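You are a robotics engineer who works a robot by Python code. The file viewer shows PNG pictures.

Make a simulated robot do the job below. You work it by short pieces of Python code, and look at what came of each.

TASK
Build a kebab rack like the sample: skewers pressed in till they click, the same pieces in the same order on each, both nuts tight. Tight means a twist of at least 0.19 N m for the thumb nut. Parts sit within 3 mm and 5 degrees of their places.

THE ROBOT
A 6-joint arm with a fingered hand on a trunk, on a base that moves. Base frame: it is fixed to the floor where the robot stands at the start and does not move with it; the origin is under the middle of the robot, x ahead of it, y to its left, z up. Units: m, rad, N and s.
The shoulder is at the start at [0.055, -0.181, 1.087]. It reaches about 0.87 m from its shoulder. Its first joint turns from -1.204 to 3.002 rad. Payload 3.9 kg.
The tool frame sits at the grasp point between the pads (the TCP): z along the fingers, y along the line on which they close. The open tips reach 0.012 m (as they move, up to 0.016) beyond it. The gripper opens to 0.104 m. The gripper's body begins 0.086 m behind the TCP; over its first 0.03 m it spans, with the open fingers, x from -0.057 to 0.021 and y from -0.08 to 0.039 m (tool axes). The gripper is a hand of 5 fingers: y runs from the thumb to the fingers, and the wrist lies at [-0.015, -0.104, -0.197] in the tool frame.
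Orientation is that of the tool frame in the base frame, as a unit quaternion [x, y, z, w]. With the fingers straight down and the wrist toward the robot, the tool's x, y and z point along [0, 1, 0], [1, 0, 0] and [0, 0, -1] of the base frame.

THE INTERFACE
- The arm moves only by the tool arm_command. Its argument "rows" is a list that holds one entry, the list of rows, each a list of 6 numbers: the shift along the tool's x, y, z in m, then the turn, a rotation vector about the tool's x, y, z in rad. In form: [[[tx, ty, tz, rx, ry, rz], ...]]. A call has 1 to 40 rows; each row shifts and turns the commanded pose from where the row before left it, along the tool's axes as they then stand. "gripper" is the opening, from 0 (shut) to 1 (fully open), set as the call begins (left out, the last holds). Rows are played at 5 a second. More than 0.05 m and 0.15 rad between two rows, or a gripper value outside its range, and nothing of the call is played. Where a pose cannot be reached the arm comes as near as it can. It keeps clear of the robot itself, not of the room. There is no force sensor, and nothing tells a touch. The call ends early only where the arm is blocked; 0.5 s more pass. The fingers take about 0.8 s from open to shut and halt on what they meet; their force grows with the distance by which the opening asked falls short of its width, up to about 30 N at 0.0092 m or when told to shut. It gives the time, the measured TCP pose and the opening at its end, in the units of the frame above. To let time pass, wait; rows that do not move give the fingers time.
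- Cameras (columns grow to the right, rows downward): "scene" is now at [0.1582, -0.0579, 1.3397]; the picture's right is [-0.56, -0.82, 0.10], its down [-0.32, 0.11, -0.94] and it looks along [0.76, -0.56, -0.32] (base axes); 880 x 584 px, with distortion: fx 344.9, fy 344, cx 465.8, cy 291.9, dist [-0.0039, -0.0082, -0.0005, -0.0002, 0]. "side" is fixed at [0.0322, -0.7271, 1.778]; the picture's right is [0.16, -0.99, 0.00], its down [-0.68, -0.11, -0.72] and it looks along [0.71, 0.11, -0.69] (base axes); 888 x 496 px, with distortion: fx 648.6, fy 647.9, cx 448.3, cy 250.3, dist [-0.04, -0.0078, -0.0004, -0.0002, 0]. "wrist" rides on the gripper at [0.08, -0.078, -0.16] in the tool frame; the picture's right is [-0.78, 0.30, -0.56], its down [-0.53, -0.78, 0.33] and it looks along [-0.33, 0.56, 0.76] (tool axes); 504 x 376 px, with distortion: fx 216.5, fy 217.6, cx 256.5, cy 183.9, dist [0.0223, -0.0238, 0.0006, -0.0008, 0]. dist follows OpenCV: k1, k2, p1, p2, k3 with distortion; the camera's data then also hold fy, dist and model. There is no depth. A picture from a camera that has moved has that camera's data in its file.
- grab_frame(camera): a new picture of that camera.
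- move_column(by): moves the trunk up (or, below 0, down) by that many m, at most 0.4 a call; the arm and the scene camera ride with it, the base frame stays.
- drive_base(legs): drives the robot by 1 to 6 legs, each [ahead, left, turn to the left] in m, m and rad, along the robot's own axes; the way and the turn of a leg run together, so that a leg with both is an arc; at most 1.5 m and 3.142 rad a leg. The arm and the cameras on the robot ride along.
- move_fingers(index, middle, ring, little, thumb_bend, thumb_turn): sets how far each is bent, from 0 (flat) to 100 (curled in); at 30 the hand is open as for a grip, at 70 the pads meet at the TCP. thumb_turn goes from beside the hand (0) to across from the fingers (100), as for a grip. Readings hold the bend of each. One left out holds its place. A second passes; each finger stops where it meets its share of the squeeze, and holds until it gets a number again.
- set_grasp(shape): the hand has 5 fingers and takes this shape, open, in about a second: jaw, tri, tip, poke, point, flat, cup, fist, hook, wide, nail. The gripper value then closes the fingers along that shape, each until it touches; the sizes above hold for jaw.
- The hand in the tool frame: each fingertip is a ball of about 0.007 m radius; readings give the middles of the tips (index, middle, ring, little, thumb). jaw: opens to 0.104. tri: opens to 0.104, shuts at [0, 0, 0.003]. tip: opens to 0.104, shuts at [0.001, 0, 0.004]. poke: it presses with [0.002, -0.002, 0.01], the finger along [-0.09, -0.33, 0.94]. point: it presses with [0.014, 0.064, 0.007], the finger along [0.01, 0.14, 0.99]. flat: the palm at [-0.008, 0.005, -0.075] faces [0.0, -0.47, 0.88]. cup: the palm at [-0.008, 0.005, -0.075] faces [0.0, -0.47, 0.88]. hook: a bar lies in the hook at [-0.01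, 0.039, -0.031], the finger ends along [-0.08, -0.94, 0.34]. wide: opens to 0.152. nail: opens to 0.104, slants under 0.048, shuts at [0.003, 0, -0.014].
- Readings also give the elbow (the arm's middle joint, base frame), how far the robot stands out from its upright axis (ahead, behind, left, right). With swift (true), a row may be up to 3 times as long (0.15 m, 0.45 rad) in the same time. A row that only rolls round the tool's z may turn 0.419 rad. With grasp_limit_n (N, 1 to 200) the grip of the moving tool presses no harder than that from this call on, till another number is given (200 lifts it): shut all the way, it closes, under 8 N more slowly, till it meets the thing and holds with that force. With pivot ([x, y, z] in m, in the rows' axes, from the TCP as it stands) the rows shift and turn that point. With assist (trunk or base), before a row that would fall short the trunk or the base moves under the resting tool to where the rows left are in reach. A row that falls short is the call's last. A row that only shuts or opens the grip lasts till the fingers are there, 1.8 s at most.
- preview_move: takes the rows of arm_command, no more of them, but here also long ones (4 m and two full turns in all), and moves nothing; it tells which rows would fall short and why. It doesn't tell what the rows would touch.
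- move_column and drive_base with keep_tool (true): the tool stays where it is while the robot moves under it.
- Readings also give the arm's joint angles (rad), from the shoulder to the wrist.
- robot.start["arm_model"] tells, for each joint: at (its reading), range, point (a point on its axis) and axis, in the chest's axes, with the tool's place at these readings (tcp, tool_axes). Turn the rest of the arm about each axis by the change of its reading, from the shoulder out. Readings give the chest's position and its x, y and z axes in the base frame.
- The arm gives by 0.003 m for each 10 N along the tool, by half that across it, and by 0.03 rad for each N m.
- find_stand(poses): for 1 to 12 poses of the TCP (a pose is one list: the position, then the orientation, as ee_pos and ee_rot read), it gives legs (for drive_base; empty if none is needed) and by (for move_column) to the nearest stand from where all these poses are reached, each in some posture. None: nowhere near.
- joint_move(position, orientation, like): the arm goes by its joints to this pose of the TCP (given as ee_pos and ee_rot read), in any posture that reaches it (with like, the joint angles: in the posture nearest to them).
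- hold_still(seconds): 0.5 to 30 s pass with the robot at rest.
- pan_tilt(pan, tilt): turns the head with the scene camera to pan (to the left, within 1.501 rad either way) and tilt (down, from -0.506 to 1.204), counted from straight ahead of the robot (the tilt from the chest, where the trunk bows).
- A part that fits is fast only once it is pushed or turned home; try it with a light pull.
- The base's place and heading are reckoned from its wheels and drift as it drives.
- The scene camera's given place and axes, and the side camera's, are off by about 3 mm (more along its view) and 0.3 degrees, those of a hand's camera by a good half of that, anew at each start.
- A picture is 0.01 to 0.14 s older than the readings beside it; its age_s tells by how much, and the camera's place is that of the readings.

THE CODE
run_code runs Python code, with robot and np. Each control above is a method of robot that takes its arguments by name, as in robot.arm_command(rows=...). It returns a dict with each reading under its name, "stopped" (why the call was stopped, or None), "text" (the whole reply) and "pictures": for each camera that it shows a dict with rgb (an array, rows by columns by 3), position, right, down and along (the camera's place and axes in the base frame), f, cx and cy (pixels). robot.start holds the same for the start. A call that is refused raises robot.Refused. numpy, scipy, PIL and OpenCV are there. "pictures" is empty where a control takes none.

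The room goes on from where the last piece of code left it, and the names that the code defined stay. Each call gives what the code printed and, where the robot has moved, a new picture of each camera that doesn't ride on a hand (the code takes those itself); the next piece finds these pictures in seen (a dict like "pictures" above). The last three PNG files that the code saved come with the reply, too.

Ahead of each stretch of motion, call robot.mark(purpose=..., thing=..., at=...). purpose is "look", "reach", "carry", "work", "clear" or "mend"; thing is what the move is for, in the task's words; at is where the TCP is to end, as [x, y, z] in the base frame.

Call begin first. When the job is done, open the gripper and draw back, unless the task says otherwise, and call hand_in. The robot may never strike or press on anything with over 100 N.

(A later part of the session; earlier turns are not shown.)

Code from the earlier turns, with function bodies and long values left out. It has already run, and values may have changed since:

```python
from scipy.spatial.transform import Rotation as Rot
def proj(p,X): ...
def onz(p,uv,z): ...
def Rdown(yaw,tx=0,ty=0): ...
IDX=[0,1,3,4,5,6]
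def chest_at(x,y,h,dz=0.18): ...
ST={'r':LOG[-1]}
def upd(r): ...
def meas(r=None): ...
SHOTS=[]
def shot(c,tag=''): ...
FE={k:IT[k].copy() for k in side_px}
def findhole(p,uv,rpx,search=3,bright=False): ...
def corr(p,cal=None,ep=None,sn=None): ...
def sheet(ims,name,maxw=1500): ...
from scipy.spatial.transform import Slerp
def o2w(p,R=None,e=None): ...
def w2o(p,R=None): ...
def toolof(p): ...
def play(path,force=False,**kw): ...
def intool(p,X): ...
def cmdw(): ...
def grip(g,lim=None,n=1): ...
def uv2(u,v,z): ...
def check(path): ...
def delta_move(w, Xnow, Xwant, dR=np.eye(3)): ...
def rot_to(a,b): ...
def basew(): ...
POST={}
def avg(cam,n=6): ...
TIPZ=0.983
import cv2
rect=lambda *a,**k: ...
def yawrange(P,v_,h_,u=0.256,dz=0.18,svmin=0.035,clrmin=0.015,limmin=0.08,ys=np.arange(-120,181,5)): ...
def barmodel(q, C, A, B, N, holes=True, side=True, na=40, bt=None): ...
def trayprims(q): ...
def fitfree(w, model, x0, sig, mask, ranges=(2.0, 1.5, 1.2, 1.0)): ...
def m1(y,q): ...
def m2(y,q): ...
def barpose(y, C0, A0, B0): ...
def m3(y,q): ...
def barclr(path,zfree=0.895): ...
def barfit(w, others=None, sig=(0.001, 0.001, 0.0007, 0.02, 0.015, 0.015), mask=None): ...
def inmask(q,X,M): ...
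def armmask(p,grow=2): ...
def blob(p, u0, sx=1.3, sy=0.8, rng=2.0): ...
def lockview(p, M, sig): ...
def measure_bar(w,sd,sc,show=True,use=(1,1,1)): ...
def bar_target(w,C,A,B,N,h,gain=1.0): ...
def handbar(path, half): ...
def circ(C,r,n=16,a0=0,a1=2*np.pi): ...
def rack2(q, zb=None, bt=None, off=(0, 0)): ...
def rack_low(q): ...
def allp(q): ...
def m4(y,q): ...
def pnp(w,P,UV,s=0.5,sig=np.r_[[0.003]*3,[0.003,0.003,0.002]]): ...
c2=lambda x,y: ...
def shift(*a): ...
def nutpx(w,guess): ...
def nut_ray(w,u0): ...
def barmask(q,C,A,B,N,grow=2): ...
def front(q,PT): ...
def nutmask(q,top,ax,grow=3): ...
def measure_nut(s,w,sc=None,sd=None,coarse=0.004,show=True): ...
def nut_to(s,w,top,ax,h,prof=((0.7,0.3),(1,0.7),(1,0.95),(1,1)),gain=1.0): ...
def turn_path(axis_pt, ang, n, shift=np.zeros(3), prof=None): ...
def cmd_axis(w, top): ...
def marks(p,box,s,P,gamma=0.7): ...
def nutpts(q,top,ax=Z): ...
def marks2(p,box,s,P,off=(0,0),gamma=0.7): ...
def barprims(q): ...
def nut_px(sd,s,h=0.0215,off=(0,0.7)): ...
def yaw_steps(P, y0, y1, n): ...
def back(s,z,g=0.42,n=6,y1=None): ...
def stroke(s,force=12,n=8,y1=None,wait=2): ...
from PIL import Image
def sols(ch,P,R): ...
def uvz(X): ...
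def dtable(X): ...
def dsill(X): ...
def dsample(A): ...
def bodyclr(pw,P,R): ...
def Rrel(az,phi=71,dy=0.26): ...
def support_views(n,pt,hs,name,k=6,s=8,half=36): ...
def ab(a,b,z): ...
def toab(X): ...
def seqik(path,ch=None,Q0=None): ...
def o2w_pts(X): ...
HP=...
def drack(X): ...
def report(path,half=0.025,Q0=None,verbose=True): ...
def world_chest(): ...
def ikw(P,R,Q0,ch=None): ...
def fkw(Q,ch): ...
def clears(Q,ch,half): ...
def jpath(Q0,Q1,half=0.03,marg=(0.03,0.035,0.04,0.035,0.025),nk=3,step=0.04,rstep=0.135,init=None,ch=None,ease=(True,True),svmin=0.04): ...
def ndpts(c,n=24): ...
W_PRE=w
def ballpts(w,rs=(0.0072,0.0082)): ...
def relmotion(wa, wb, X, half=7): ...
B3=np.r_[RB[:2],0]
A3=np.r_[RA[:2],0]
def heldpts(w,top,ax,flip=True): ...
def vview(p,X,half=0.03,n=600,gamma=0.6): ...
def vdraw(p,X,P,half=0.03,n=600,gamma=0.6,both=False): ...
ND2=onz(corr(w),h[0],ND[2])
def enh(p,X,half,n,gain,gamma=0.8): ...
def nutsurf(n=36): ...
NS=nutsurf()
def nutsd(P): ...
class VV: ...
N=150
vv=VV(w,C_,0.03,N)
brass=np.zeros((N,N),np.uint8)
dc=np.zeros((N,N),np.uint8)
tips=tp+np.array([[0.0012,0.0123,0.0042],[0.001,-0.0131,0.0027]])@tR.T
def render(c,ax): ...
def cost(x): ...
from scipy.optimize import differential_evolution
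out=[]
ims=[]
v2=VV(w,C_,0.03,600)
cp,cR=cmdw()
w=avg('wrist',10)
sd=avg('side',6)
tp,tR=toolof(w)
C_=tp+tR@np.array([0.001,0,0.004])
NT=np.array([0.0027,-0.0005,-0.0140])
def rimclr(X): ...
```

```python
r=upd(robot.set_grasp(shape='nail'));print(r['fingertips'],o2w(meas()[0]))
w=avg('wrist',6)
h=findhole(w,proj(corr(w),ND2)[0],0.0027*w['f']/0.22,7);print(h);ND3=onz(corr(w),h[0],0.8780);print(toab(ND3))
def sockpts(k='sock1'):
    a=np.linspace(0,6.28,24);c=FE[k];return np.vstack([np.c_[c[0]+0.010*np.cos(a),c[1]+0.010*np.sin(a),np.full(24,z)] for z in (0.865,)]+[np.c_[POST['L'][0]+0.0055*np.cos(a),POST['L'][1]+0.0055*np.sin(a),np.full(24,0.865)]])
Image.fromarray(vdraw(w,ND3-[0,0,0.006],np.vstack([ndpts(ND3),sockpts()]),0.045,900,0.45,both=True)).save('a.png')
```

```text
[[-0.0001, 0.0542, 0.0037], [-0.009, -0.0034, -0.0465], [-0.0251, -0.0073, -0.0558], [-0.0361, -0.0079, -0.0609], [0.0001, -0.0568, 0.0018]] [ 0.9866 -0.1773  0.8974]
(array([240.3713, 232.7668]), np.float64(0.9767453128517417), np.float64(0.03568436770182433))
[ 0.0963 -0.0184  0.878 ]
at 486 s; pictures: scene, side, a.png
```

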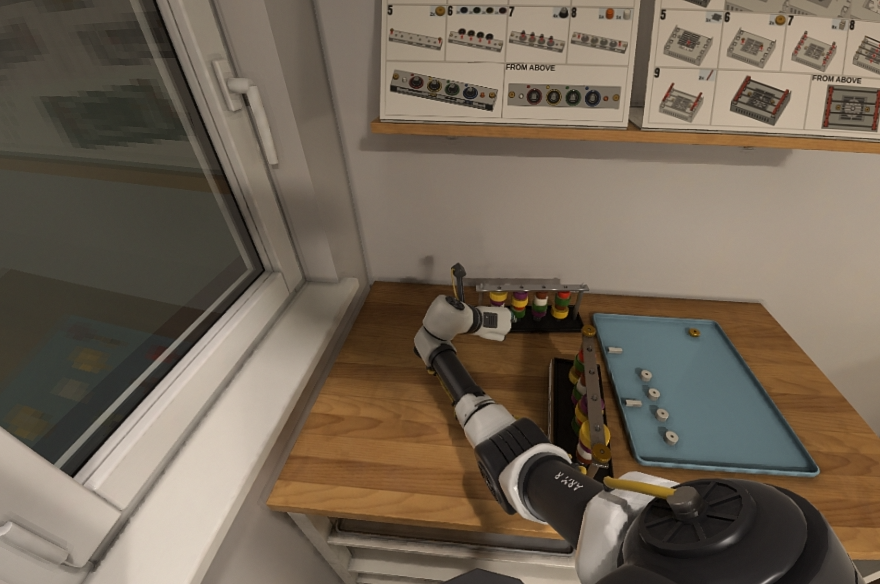

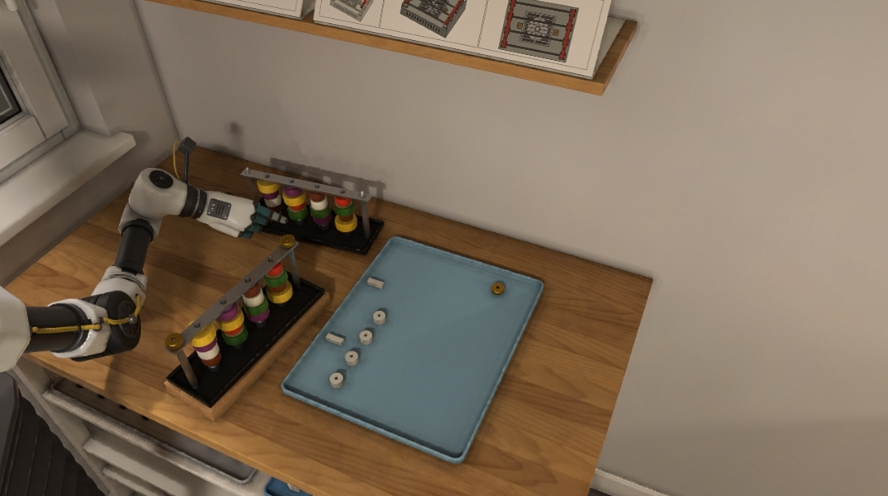

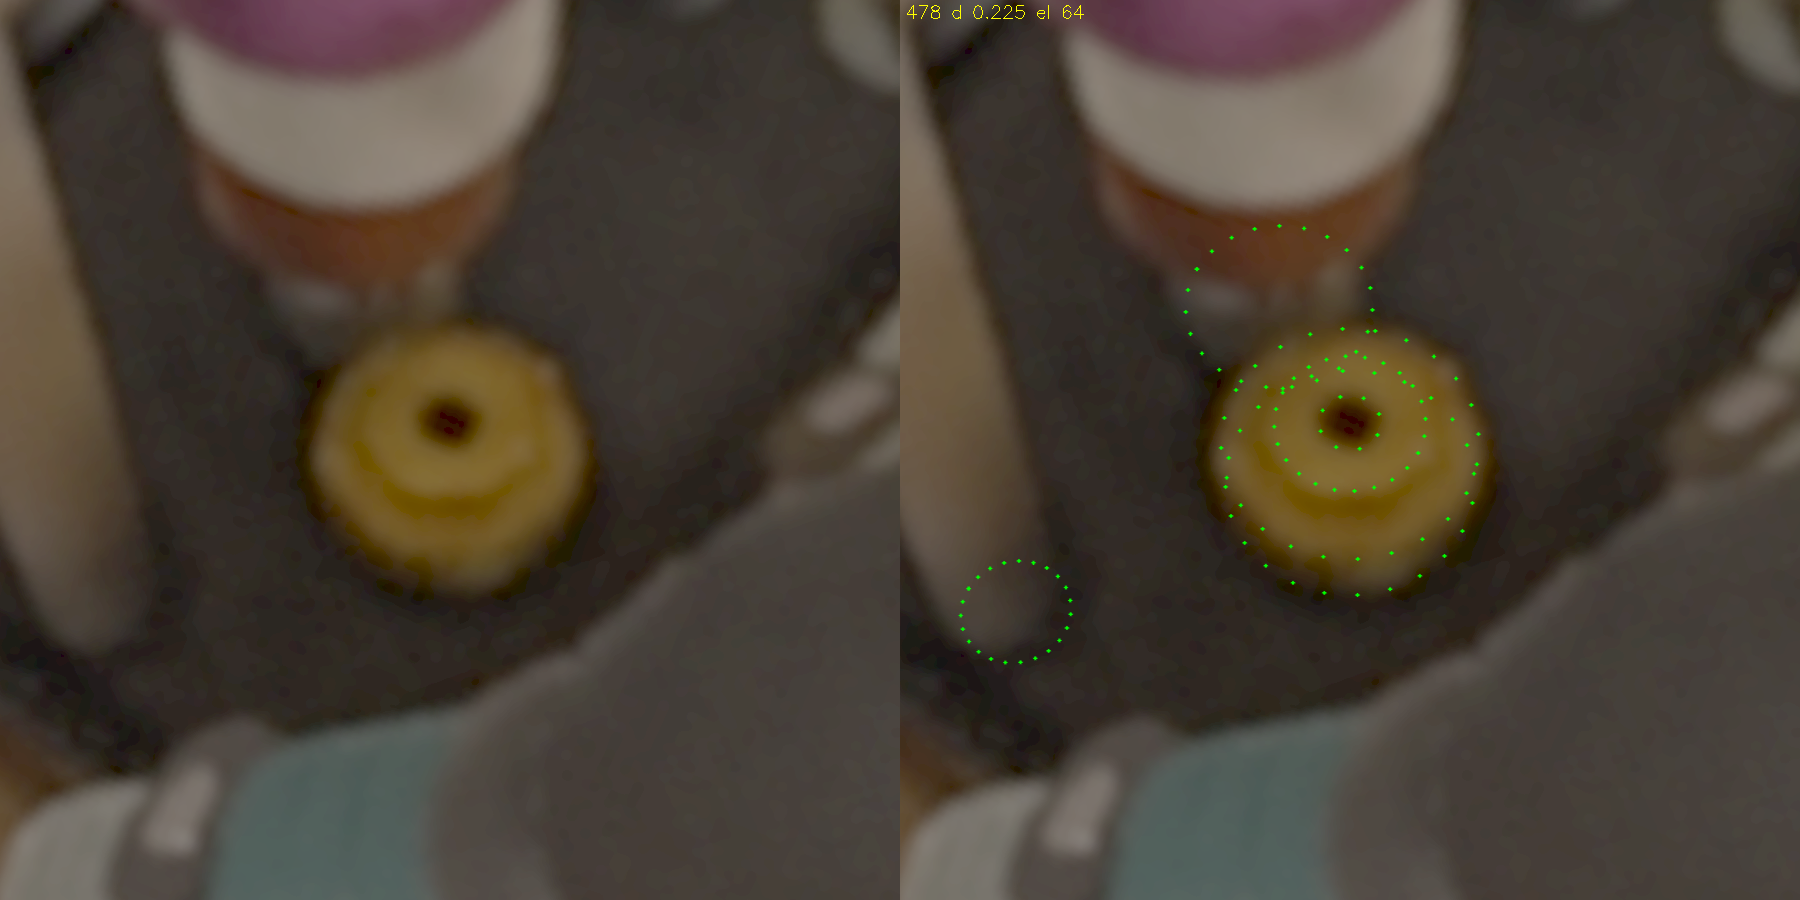

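```python
cp,cR=cmdw();tp,tR=toolof(w)
Rw_=Rdown(-101.0,0,25.5);dR=Rw_@tR.T;mid=tp+tR@NT;want=ND3.copy();want[2]=0.881
P1,R1=delta_move(w,mid,want,dR);m0=cp+cR@NT;m1=P1+R1@NT;SL=Slerp([0,1],Rot.from_matrix([cR,R1]))
path=[]
for sr,s,sz in((0.12,0.02,0.0),(0.36,0.12,0.04),(0.6,0.3,0.15),(0.8,0.52,0.34),(0.94,0.76,0.6),(1,0.94,0.85),(1,1,1)):
    R_=SL(sr).as_matrix();path.append(w2o(m0+(m1-m0)*np.array([s,s,sz])-R_@NT,R_))
for p_,R_ in path:
    p_,R_=o2w(p_,R_);H=np.vstack([HP,[[0.003,0.0245,-0.013,.0072],[0.002,-0.025,-0.015,.0082]]]);X=p_+H[:,:3]@R_.T
    print(toab(p_).round(4),((drack(X)-H[:,3])*1e3).round(0)[[2,7,8,9,10,11,12,15,16]],((rimclr(X)-H[:,3])*1e3).round(1)[:5])
print(check(path))
robot.mark(purpose='mend',thing='thumb nut that fell upside down on the rack base',at=[round(float(a),4) for a in w2o(P1)])
play(path,force=True,gripper=0.35)
w=avg('wrist',5);w4=w
h=findhole(w,proj(corr(w),ND3)[0],0.0027*w['f']/0.19,5);NDn=onz(corr(w),h[0],0.878);print(h,toab(NDn),w['read']['fingertips'])
tp,tR=toolof(w);print('tips',toab(tp+np.array(w['read']['fingertips'])[[0,4]]@tR.T))
Image.fromarray(vdraw(w,NDn-[0,0,0.006],np.vstack([ndpts(NDn),ballpts(w)]),0.045,900,0.45,both=True)).save('a.png')
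```

```text
[ 0.0958 -0.0327  0.8994] [36. 27. 39. 61. 29. 46. 55. 18. 25.] [47.  37.6 37.3 52.  43.7]
[ 0.0959 -0.0315  0.8978] [34. 23. 33. 55. 27. 43. 50. 16. 23.] [47.  37.4 36.8 52.1 43.7]
[ 0.0959 -0.0285  0.8941] [30. 18. 26. 47. 24. 37. 43. 12. 19.] [44.4 34.6 34.1 49.6 41. ]
[ 0.096  -0.0245  0.8883] [24. 13. 18. 38. 19. 32. 36.  9. 15.] [39.  29.  29.2 44.3 35.7]
[ 0.096  -0.0199  0.8804] [19. 11. 11. 29. 15. 26. 31.  6. 10.] [31.2 21.  22.3 36.5 27.9]
[ 0.096  -0.0163  0.873 ] [18.  8.  8. 23. 11. 22. 30.  2.  6.] [23.8 13.3 15.4 28.8 20.2]
[ 0.0959 -0.015   0.8686] [16.  8.  9. 22. 10. 21. 29.  3.  5.] [20.   8.7 11.2 24.6 15.6]
{'err': 0.0, 'sv': 0.045, 'clr': 0.009, 'lim': 0.52, 'dq': 0.1}
t=487.8 rows=7 {'err': 0.0, 'sv': 0.045, 'clr': 0.009, 'lim': 0.52, 'dq': 0.1} world [ 1.003  -0.1805  0.8664] err mm [ 0.1  0.3 -2.2] mrad [-5. -4. -2.] w 0.0357
(array([257.0826, 221.9004]), np.float64(1.01018895935547), np.float64(0.04564887150730185)) [ 0.0963 -0.0191  0.878 ] [[0.0022, 0.025, -0.0137], [-0.009, -0.0034, -0.0465], [-0.0251, -0.0073, -0.0558], [-0.0365, -0.0078, -0.0626], [0.0007, -0.0264, -0.015]]
tips [[ 0.0709 -0.0206  0.8809]
 [ 0.1224 -0.0208  0.8813]]
at 488 s; pictures: scene, side, a.png
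```

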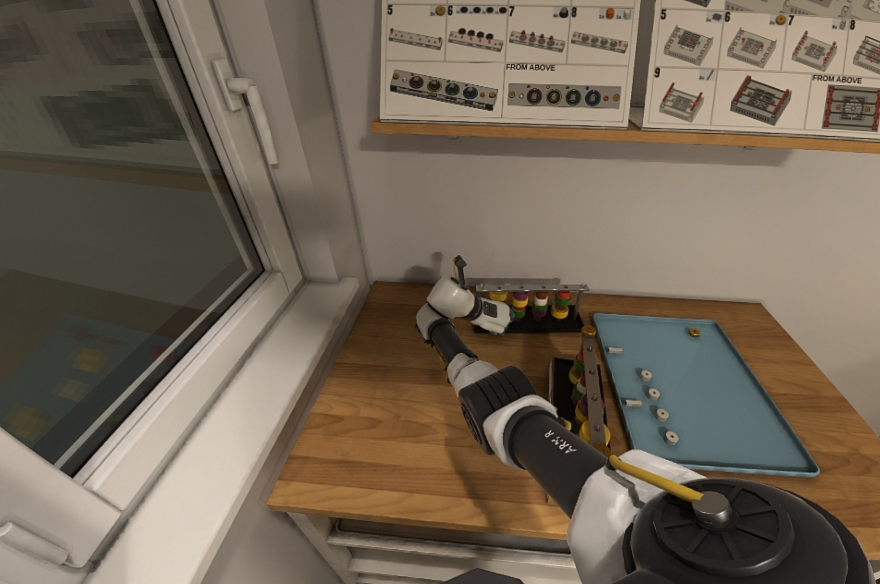

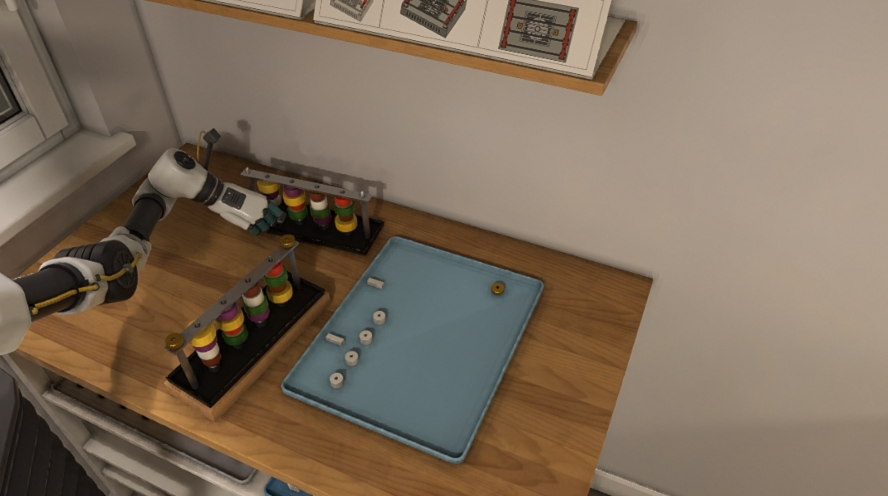

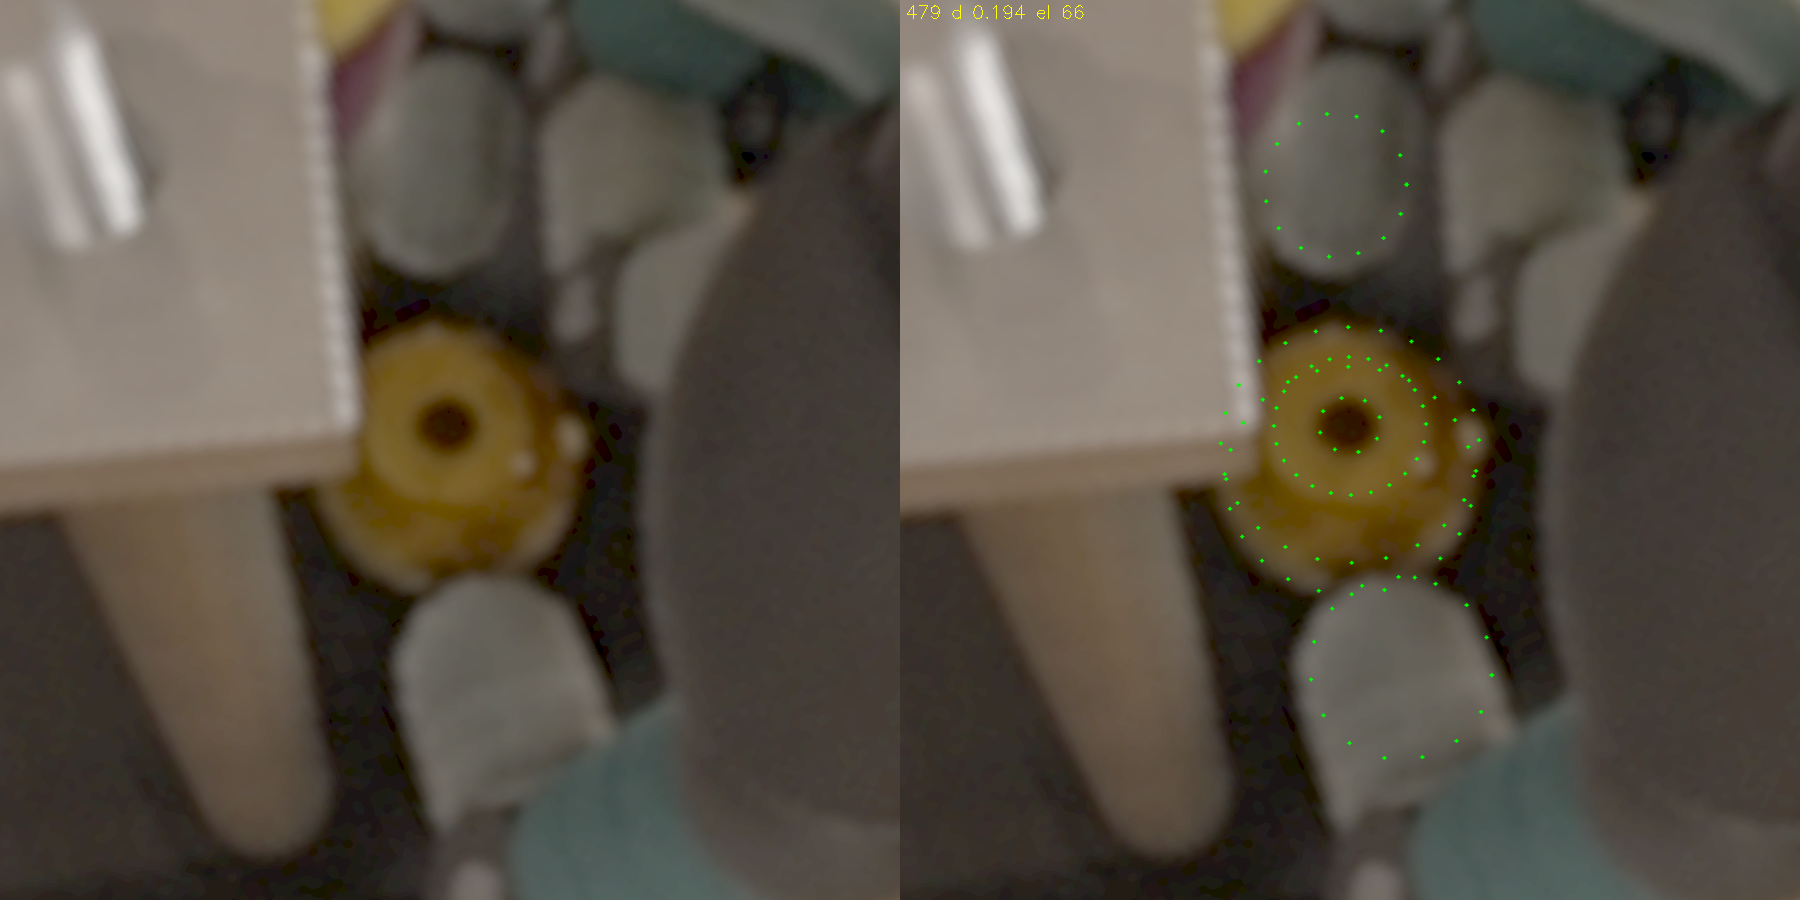

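```python
cp,cR=cmdw()
play([w2o(cp+[0,0,-z]+0.0007*B3,cR) for z in (0.004,0.008,0.0105)],force=True)
w5=avg('wrist',3);tp,tR=toolof(w5);tz=toab(tp+np.array(w5['read']['fingertips'])[[0,4]]@tR.T);print('tips',tz)
h5=findhole(w5,h[0],0.0027*w['f']/0.19,5);NDn=onz(corr(w5),h5[0],0.878);print(h5,toab(NDn))
Image.fromarray(vdraw(w5,NDn-[0,0,0.006],np.vstack([ndpts(NDn),ballpts(w5)]),0.045,900,0.45,both=True)).save('a.png')
```

```text
t=488.7 rows=3 {'err': 0.0, 'sv': 0.039, 'clr': -0.001, 'lim': 0.46, 'dq': 0.06} world [ 1.0058 -0.1803  0.8609] err mm [2.2 0.6 2.8] mrad [ 9. -3.  3.] w 0.0367
tips [[ 0.0691 -0.019   0.8761]
 [ 0.1214 -0.0177  0.8774]]
(array([260.034, 220.088]), np.float64(0.9180223022263699), np.float64(0.0480969214504489)) [ 0.0961 -0.0192  0.878 ]
at 489 s; pictures: scene, side, a.png
```

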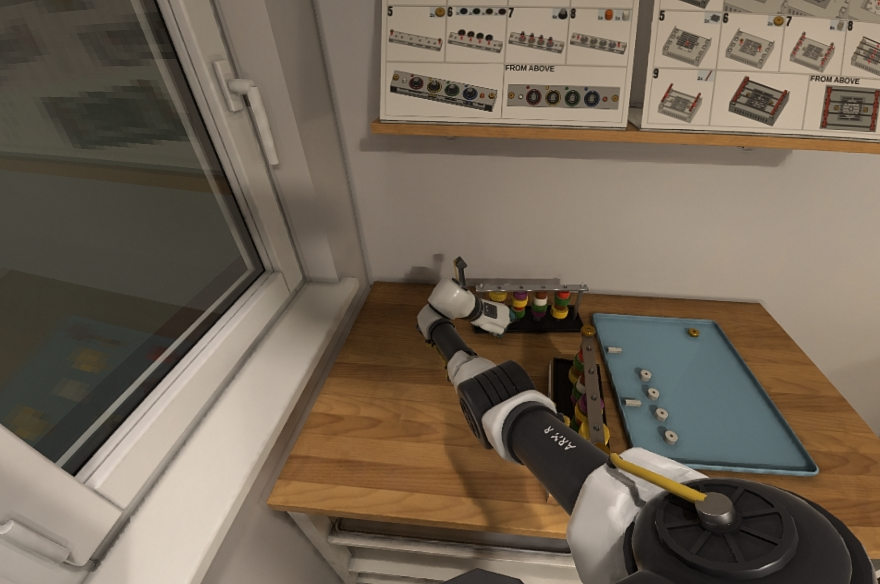

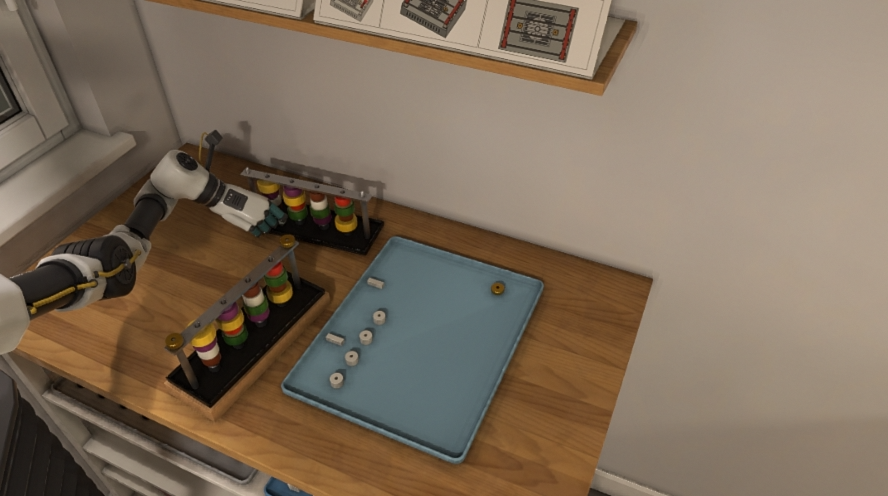

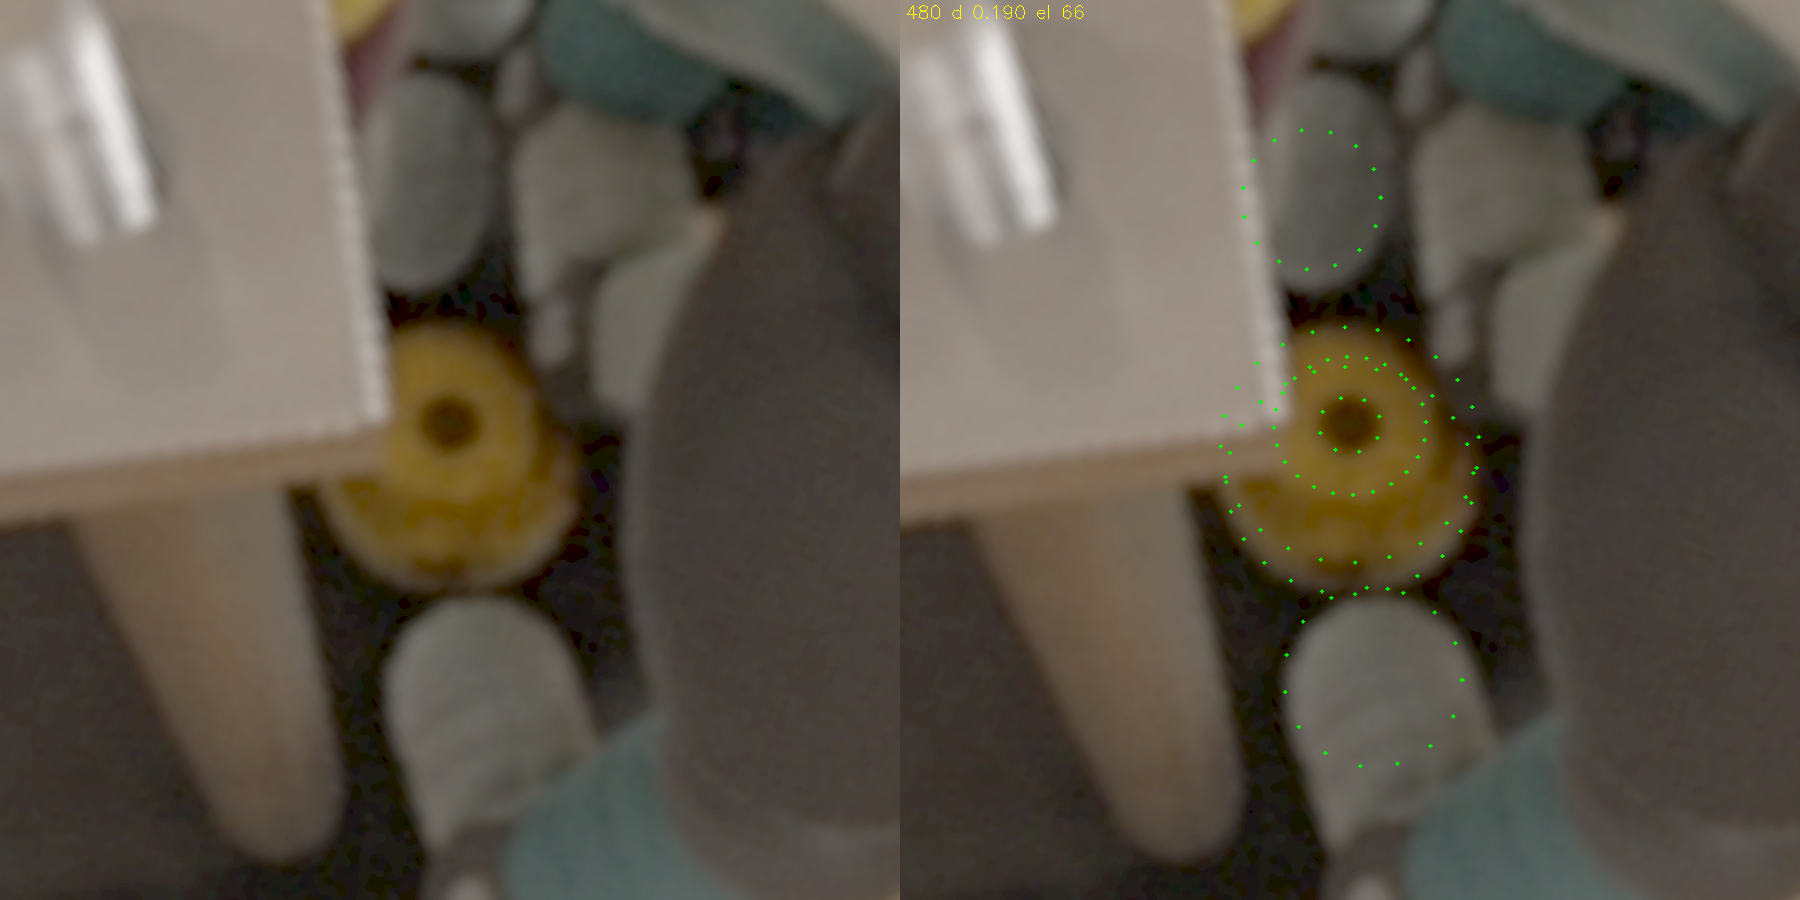

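```python
cp,cR=cmdw();h6=h5[0].copy()
r=grip(0.0,5,n=5)
w7=shot('wrist')
if 0.012<r['gripper_width']<0.029:
    path=[w2o(cp+[0,0,z]-b*B3,cR) for z,b in((0.005,0.0),(0.011,0.001),(0.016,0.003),(0.018,0.004))]
    play(path,force=True)
w=avg('wrist',3)
h7=findhole(w7,h6,0.0027*w['f']/0.19,5);h=findhole(w,h6,0.0027*w['f']/0.19,7);print(h6,h7,h,w['read']['fingertips'])
NDT=intool(w7,onz(corr(w7),(h7 or [h6])[0],0.878));UPT=toolof(w7)[1][2].copy();print(NDT,UPT)
sheet([vdraw(p,toolof(p)[0]+toolof(p)[1]@NT,np.vstack([heldpts(p,NDT,UPT),ballpts(p)]),0.04,640,0.45,both=True) for p in (w7,w)],'a.png',1900)
```

```text
t 490.9 w 0.0195 [73.0, 100.0, 100.0, 100.0, 50.0, 100.0] [[0.0029, 0.0156, -0.0138], [-0.0091, -0.0029, -0.0572], [-0.0255, -0.0067, -0.0638], [-0.0366, -0.0067, -0.0688], [0.0043, -0.019, -0.0148]]
t=492.1 rows=4 {'err': 0.0, 'sv': 0.042, 'clr': 0.004, 'lim': 0.48, 'dq': 0.05} world [ 0.9997 -0.178   0.8739] err mm [ 0.1  2.2 -2.2] mrad [-2.  4.  0.] w 0.02
[260.034 220.088] (array([259.8098, 220.9963]), np.float64(1.0113494695615293), np.float64(0.04601161454985789)) (array([260.9794, 222.0524]), np.float64(1.0073610474750523), np.float64(0.04522015381001689)) [[0.0029, 0.0156, -0.0138], [-0.0091, -0.0023, -0.0545], [-0.0256, -0.0062, -0.0617], [-0.037, -0.0075, -0.0665], [0.0029, -0.019, -0.0155]]
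[ 0.0027 -0.0017 -0.0173] [ 0.4306 -0.0066 -0.9025]
at 492 s; pictures: scene, side, a.png
```

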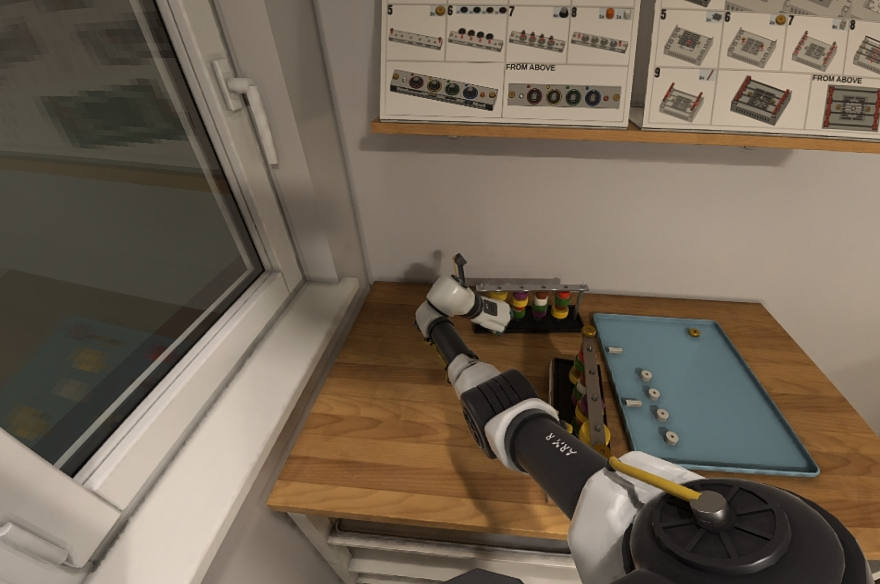

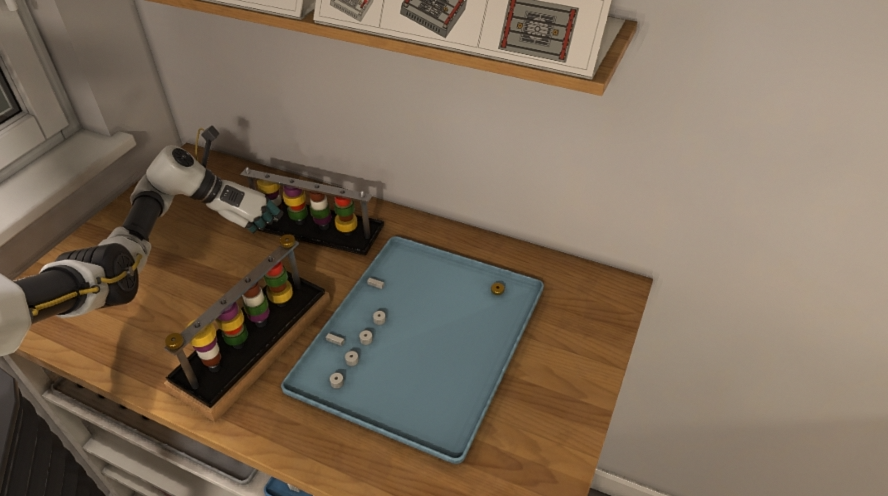

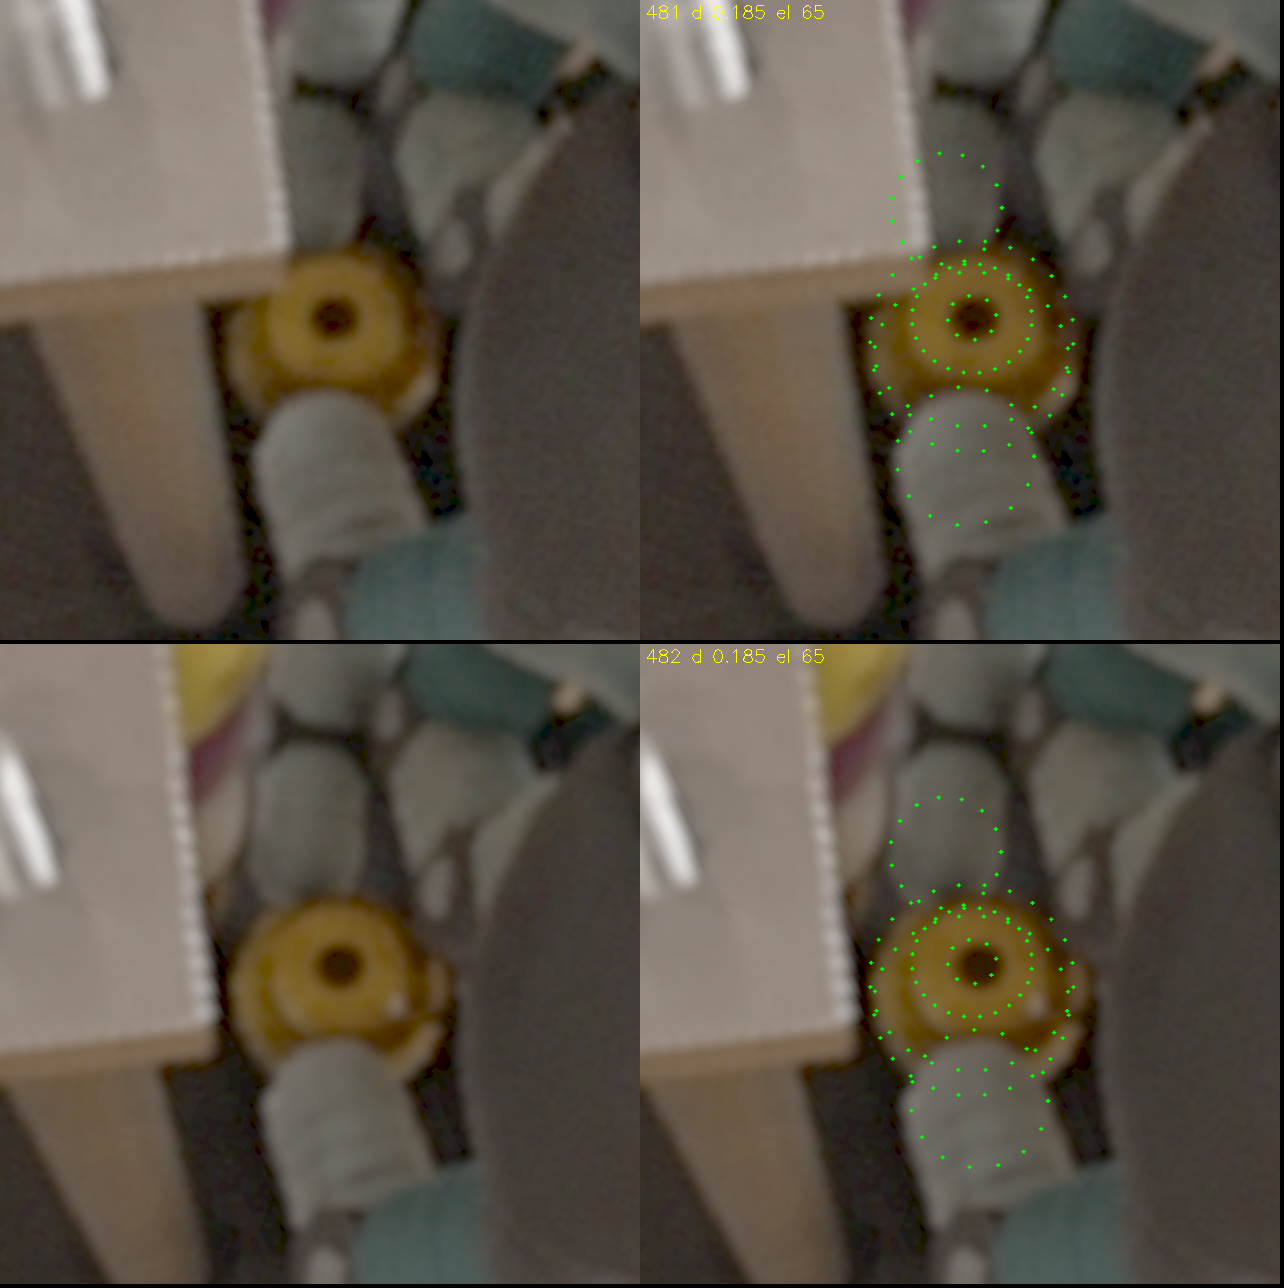

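```python
WH=w;hH=h[0].copy()
def sweep(pa,pb,c,half=0.03,zs=np.arange(0.852,0.872,0.001),n=60):
    g=np.linspace(-half,half,n);out=[]
    for z in zs:
        P=np.stack(np.broadcast_arrays(c[0]+g[None],c[1]+g[:,None],np.full((n,n),z)),-1).reshape(-1,3);ims=[]
        for p in(pa,pb):
            uv=proj(corr(p),P).reshape(n,n,2).astype(np.float32);f=(p['rgbf'] if 'rgbf' in p else p['rgb'].astype(np.float32)).mean(2).astype(np.float32)
            im=np.log(cv2.remap(f,uv[...,0],uv[...,1],cv2.INTER_CUBIC)+5);im=cv2.GaussianBlur(im,(0,0),1.2)-cv2.GaussianBlur(im,(0,0),6);ims.append((im-im.mean())/im.std())
        out.append((ims[0]*ims[1]).mean())
    return zs[np.argmax(out)].round(4),round(float(max(out)),2)
for a_,b_ in((0.19,-0.02),(0.19,0.03),(0.22,0.0),(0.18,-0.07)):
    print(a_,b_,sweep(SHOTS[458],SHOTS[459],ab(a_,b_,0),0.025),sweep(SHOTS[458],WH,ab(a_,b_,0),0.025))
print([ (k,v.round(4)) for k,v in FE.items()]);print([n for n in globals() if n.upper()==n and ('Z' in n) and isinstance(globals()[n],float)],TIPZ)
UPT=np.array([0.41,0,-0.912]);NC=np.array([-0.0008,-0.001,-0.0096])
RREL=Rrel(0,62,0.12);dn=-RREL[2];print(dn,np.degrees(np.arccos(-UPT@dn)))
NPOS=uv2(0.83,0.25,0.862+0.013);PREL=NPOS-RREL@NC
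QREL=ikw(PREL+[0,0,0.008],RREL,[0,0,1.8,0,-0.65,-1.6]);print(QREL)
cp,cR=cmdw();out_=[(cp+[0,0,z]-b*B3,cR) for z,b in((0.002,0.004),(0.008,0.015),(0.016,0.03))]
Q0=ikw(*out_[-1],np.array(ST['r']['joint angles'])[IDX])
QMID=ikw(PREL+[0,0,0.028],RREL,QREL)
path=[w2o(*a_) for a_ in out_]+jpath(Q0,QMID,0.02,marg=(0.03,0.035,0.04,0.022,0.022),ease=(False,False),svmin=0.05,init=[np.array([[0.0,-0.2,0.1,-0.3,0,0],[0.1,-0.3,0.1,-0.4,0,0],[0.1,-0.2,0.05,-0.2,0,0]])])+[w2o(PREL+[0,0,z],RREL) for z in (0.016,0.009)]
_=report(path,0.02);print(check(path))
```

```text
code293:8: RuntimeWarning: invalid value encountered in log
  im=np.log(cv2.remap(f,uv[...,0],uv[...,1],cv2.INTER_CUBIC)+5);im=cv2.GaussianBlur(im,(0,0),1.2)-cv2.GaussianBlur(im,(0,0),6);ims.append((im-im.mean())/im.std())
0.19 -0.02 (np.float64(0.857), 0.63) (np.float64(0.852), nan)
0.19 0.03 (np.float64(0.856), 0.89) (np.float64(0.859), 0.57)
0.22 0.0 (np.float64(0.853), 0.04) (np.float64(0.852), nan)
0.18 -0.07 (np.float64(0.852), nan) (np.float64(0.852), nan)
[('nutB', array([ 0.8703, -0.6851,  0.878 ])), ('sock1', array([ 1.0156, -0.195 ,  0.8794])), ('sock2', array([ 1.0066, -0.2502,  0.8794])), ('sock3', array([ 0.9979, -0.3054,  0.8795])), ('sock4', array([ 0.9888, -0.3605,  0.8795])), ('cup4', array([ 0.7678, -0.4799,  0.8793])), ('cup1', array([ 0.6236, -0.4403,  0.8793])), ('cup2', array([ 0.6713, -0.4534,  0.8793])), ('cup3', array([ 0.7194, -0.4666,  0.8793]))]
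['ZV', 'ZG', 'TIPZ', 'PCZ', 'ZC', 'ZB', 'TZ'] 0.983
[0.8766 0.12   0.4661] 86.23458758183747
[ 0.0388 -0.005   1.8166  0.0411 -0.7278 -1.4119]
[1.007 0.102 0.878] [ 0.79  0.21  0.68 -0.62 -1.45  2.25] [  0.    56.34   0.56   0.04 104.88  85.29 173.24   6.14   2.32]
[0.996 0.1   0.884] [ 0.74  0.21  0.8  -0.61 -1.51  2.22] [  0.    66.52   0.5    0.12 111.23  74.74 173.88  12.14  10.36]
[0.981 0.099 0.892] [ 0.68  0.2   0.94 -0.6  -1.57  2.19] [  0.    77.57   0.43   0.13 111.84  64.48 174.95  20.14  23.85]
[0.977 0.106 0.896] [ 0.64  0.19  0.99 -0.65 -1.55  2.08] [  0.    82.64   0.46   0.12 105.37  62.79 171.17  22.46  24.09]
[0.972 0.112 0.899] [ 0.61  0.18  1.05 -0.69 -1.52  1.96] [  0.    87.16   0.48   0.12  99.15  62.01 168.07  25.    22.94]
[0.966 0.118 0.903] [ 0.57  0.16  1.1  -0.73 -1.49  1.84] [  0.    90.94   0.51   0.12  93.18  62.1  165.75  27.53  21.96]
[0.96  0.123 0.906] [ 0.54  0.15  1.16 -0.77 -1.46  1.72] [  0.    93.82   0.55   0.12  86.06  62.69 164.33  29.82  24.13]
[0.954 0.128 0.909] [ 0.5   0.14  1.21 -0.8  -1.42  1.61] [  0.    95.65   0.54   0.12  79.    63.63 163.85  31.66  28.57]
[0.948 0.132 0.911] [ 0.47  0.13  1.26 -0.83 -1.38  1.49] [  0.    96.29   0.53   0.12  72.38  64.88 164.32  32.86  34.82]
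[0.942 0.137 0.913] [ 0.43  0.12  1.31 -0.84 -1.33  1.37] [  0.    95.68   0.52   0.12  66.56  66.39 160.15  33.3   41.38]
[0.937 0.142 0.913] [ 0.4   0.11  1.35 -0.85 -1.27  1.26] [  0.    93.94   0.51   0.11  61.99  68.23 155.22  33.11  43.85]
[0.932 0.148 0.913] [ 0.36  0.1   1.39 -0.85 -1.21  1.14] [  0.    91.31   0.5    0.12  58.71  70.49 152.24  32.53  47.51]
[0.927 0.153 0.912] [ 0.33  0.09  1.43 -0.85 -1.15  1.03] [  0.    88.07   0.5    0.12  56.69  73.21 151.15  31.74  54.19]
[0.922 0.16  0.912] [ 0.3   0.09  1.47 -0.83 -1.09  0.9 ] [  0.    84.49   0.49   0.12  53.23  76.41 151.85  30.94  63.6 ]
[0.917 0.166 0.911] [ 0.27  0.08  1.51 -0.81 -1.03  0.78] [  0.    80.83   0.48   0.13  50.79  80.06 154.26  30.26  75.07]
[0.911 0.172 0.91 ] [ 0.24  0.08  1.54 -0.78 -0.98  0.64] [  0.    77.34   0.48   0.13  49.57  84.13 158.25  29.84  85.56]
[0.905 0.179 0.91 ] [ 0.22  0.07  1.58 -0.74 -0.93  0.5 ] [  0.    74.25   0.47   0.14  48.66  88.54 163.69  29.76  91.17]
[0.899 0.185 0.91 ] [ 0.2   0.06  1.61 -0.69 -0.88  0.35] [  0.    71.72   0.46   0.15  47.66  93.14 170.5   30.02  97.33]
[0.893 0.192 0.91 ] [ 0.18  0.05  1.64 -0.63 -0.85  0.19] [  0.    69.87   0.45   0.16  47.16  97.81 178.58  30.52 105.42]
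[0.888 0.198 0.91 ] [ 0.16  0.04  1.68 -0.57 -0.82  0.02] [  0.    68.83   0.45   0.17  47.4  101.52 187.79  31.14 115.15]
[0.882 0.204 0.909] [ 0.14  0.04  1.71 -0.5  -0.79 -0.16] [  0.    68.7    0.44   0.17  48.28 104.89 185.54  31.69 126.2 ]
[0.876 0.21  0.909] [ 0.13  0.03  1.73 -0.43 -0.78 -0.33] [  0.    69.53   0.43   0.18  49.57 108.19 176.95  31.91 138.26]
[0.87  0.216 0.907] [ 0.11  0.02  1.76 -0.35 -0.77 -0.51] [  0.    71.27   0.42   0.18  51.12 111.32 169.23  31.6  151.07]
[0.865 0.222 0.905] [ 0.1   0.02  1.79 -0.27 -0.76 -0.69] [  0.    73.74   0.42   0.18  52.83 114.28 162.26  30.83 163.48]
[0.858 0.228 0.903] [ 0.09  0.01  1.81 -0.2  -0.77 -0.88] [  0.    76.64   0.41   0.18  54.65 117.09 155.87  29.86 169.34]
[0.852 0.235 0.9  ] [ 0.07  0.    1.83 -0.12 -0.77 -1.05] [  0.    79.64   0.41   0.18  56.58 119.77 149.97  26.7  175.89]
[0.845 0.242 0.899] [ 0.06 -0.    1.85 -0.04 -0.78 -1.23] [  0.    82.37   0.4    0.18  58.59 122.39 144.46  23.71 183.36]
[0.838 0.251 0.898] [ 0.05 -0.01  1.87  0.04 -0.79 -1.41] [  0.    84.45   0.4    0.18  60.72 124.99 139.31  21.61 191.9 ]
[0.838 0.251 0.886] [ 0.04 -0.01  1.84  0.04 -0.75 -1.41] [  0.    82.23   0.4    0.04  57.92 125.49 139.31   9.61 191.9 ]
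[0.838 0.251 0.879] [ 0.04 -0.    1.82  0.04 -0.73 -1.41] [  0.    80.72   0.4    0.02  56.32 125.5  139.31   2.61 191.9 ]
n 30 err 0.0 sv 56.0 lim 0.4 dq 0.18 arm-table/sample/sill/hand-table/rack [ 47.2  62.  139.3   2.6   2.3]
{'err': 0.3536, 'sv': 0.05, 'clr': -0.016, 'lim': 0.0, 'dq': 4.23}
at 492 s; pictures: none, as the robot has not moved
```

```python
robot.mark(purpose='mend',thing='thumb nut: turn it over on the table',at=[round(float(a),4) for a in w2o(PREL)])
play(path,force=True)
print(ST['r']['joint angles'],ST['r']['fingertips'])
w=avg('wrist',5);sc=avg('scene',4);sd=avg('side',4)
h=findhole(w,hH,0.0027*w['f']/0.19,7);print(hH,h)
NDT=NC+0.0085*UPT;tp,tR=toolof(w);CN=tp+tR@NC;print(uvz(CN))
sheet([vdraw(w,CN,np.vstack([heldpts(w,NDT,UPT),ballpts(w)]),0.04,640,0.5,both=True),vdraw(sc,CN,heldpts(w,NDT,UPT)[::3],0.06,640,0.7,both=True),vdraw(sd,CN,heldpts(w,NDT,UPT)[::3],0.06,640,0.7)],'a.png',1950)
Image.fromarray(w['rgb']).resize((1512,1128),Image.LANCZOS).save('w.png')
```

```text
t=498.5 rows=30 {'err': 0.3536, 'sv': 0.05, 'clr': -0.016, 'lim': 0.0, 'dq': 4.23} world [0.8729 0.0097 0.8773] err mm [-1.8 -0.4 -1.4] mrad [-1. -0.  4.] w 0.0205
[0.04, -0.014, 0.0, 1.82, 0.033, -0.737, -1.419] [[0.0029, 0.0156, -0.0138], [-0.0091, -0.0023, -0.0545], [-0.0256, -0.0062, -0.0617], [-0.037, -0.0075, -0.0665], [0.0029, -0.019, -0.0155]]
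[260.9794 222.0524] (array([260.2921, 221.1736]), np.float64(0.5607315052796475), np.float64(0.13476578836715938))
[0.8284 0.2508 0.8832]
at 499 s; pictures: scene, side, a.png, w.png
```

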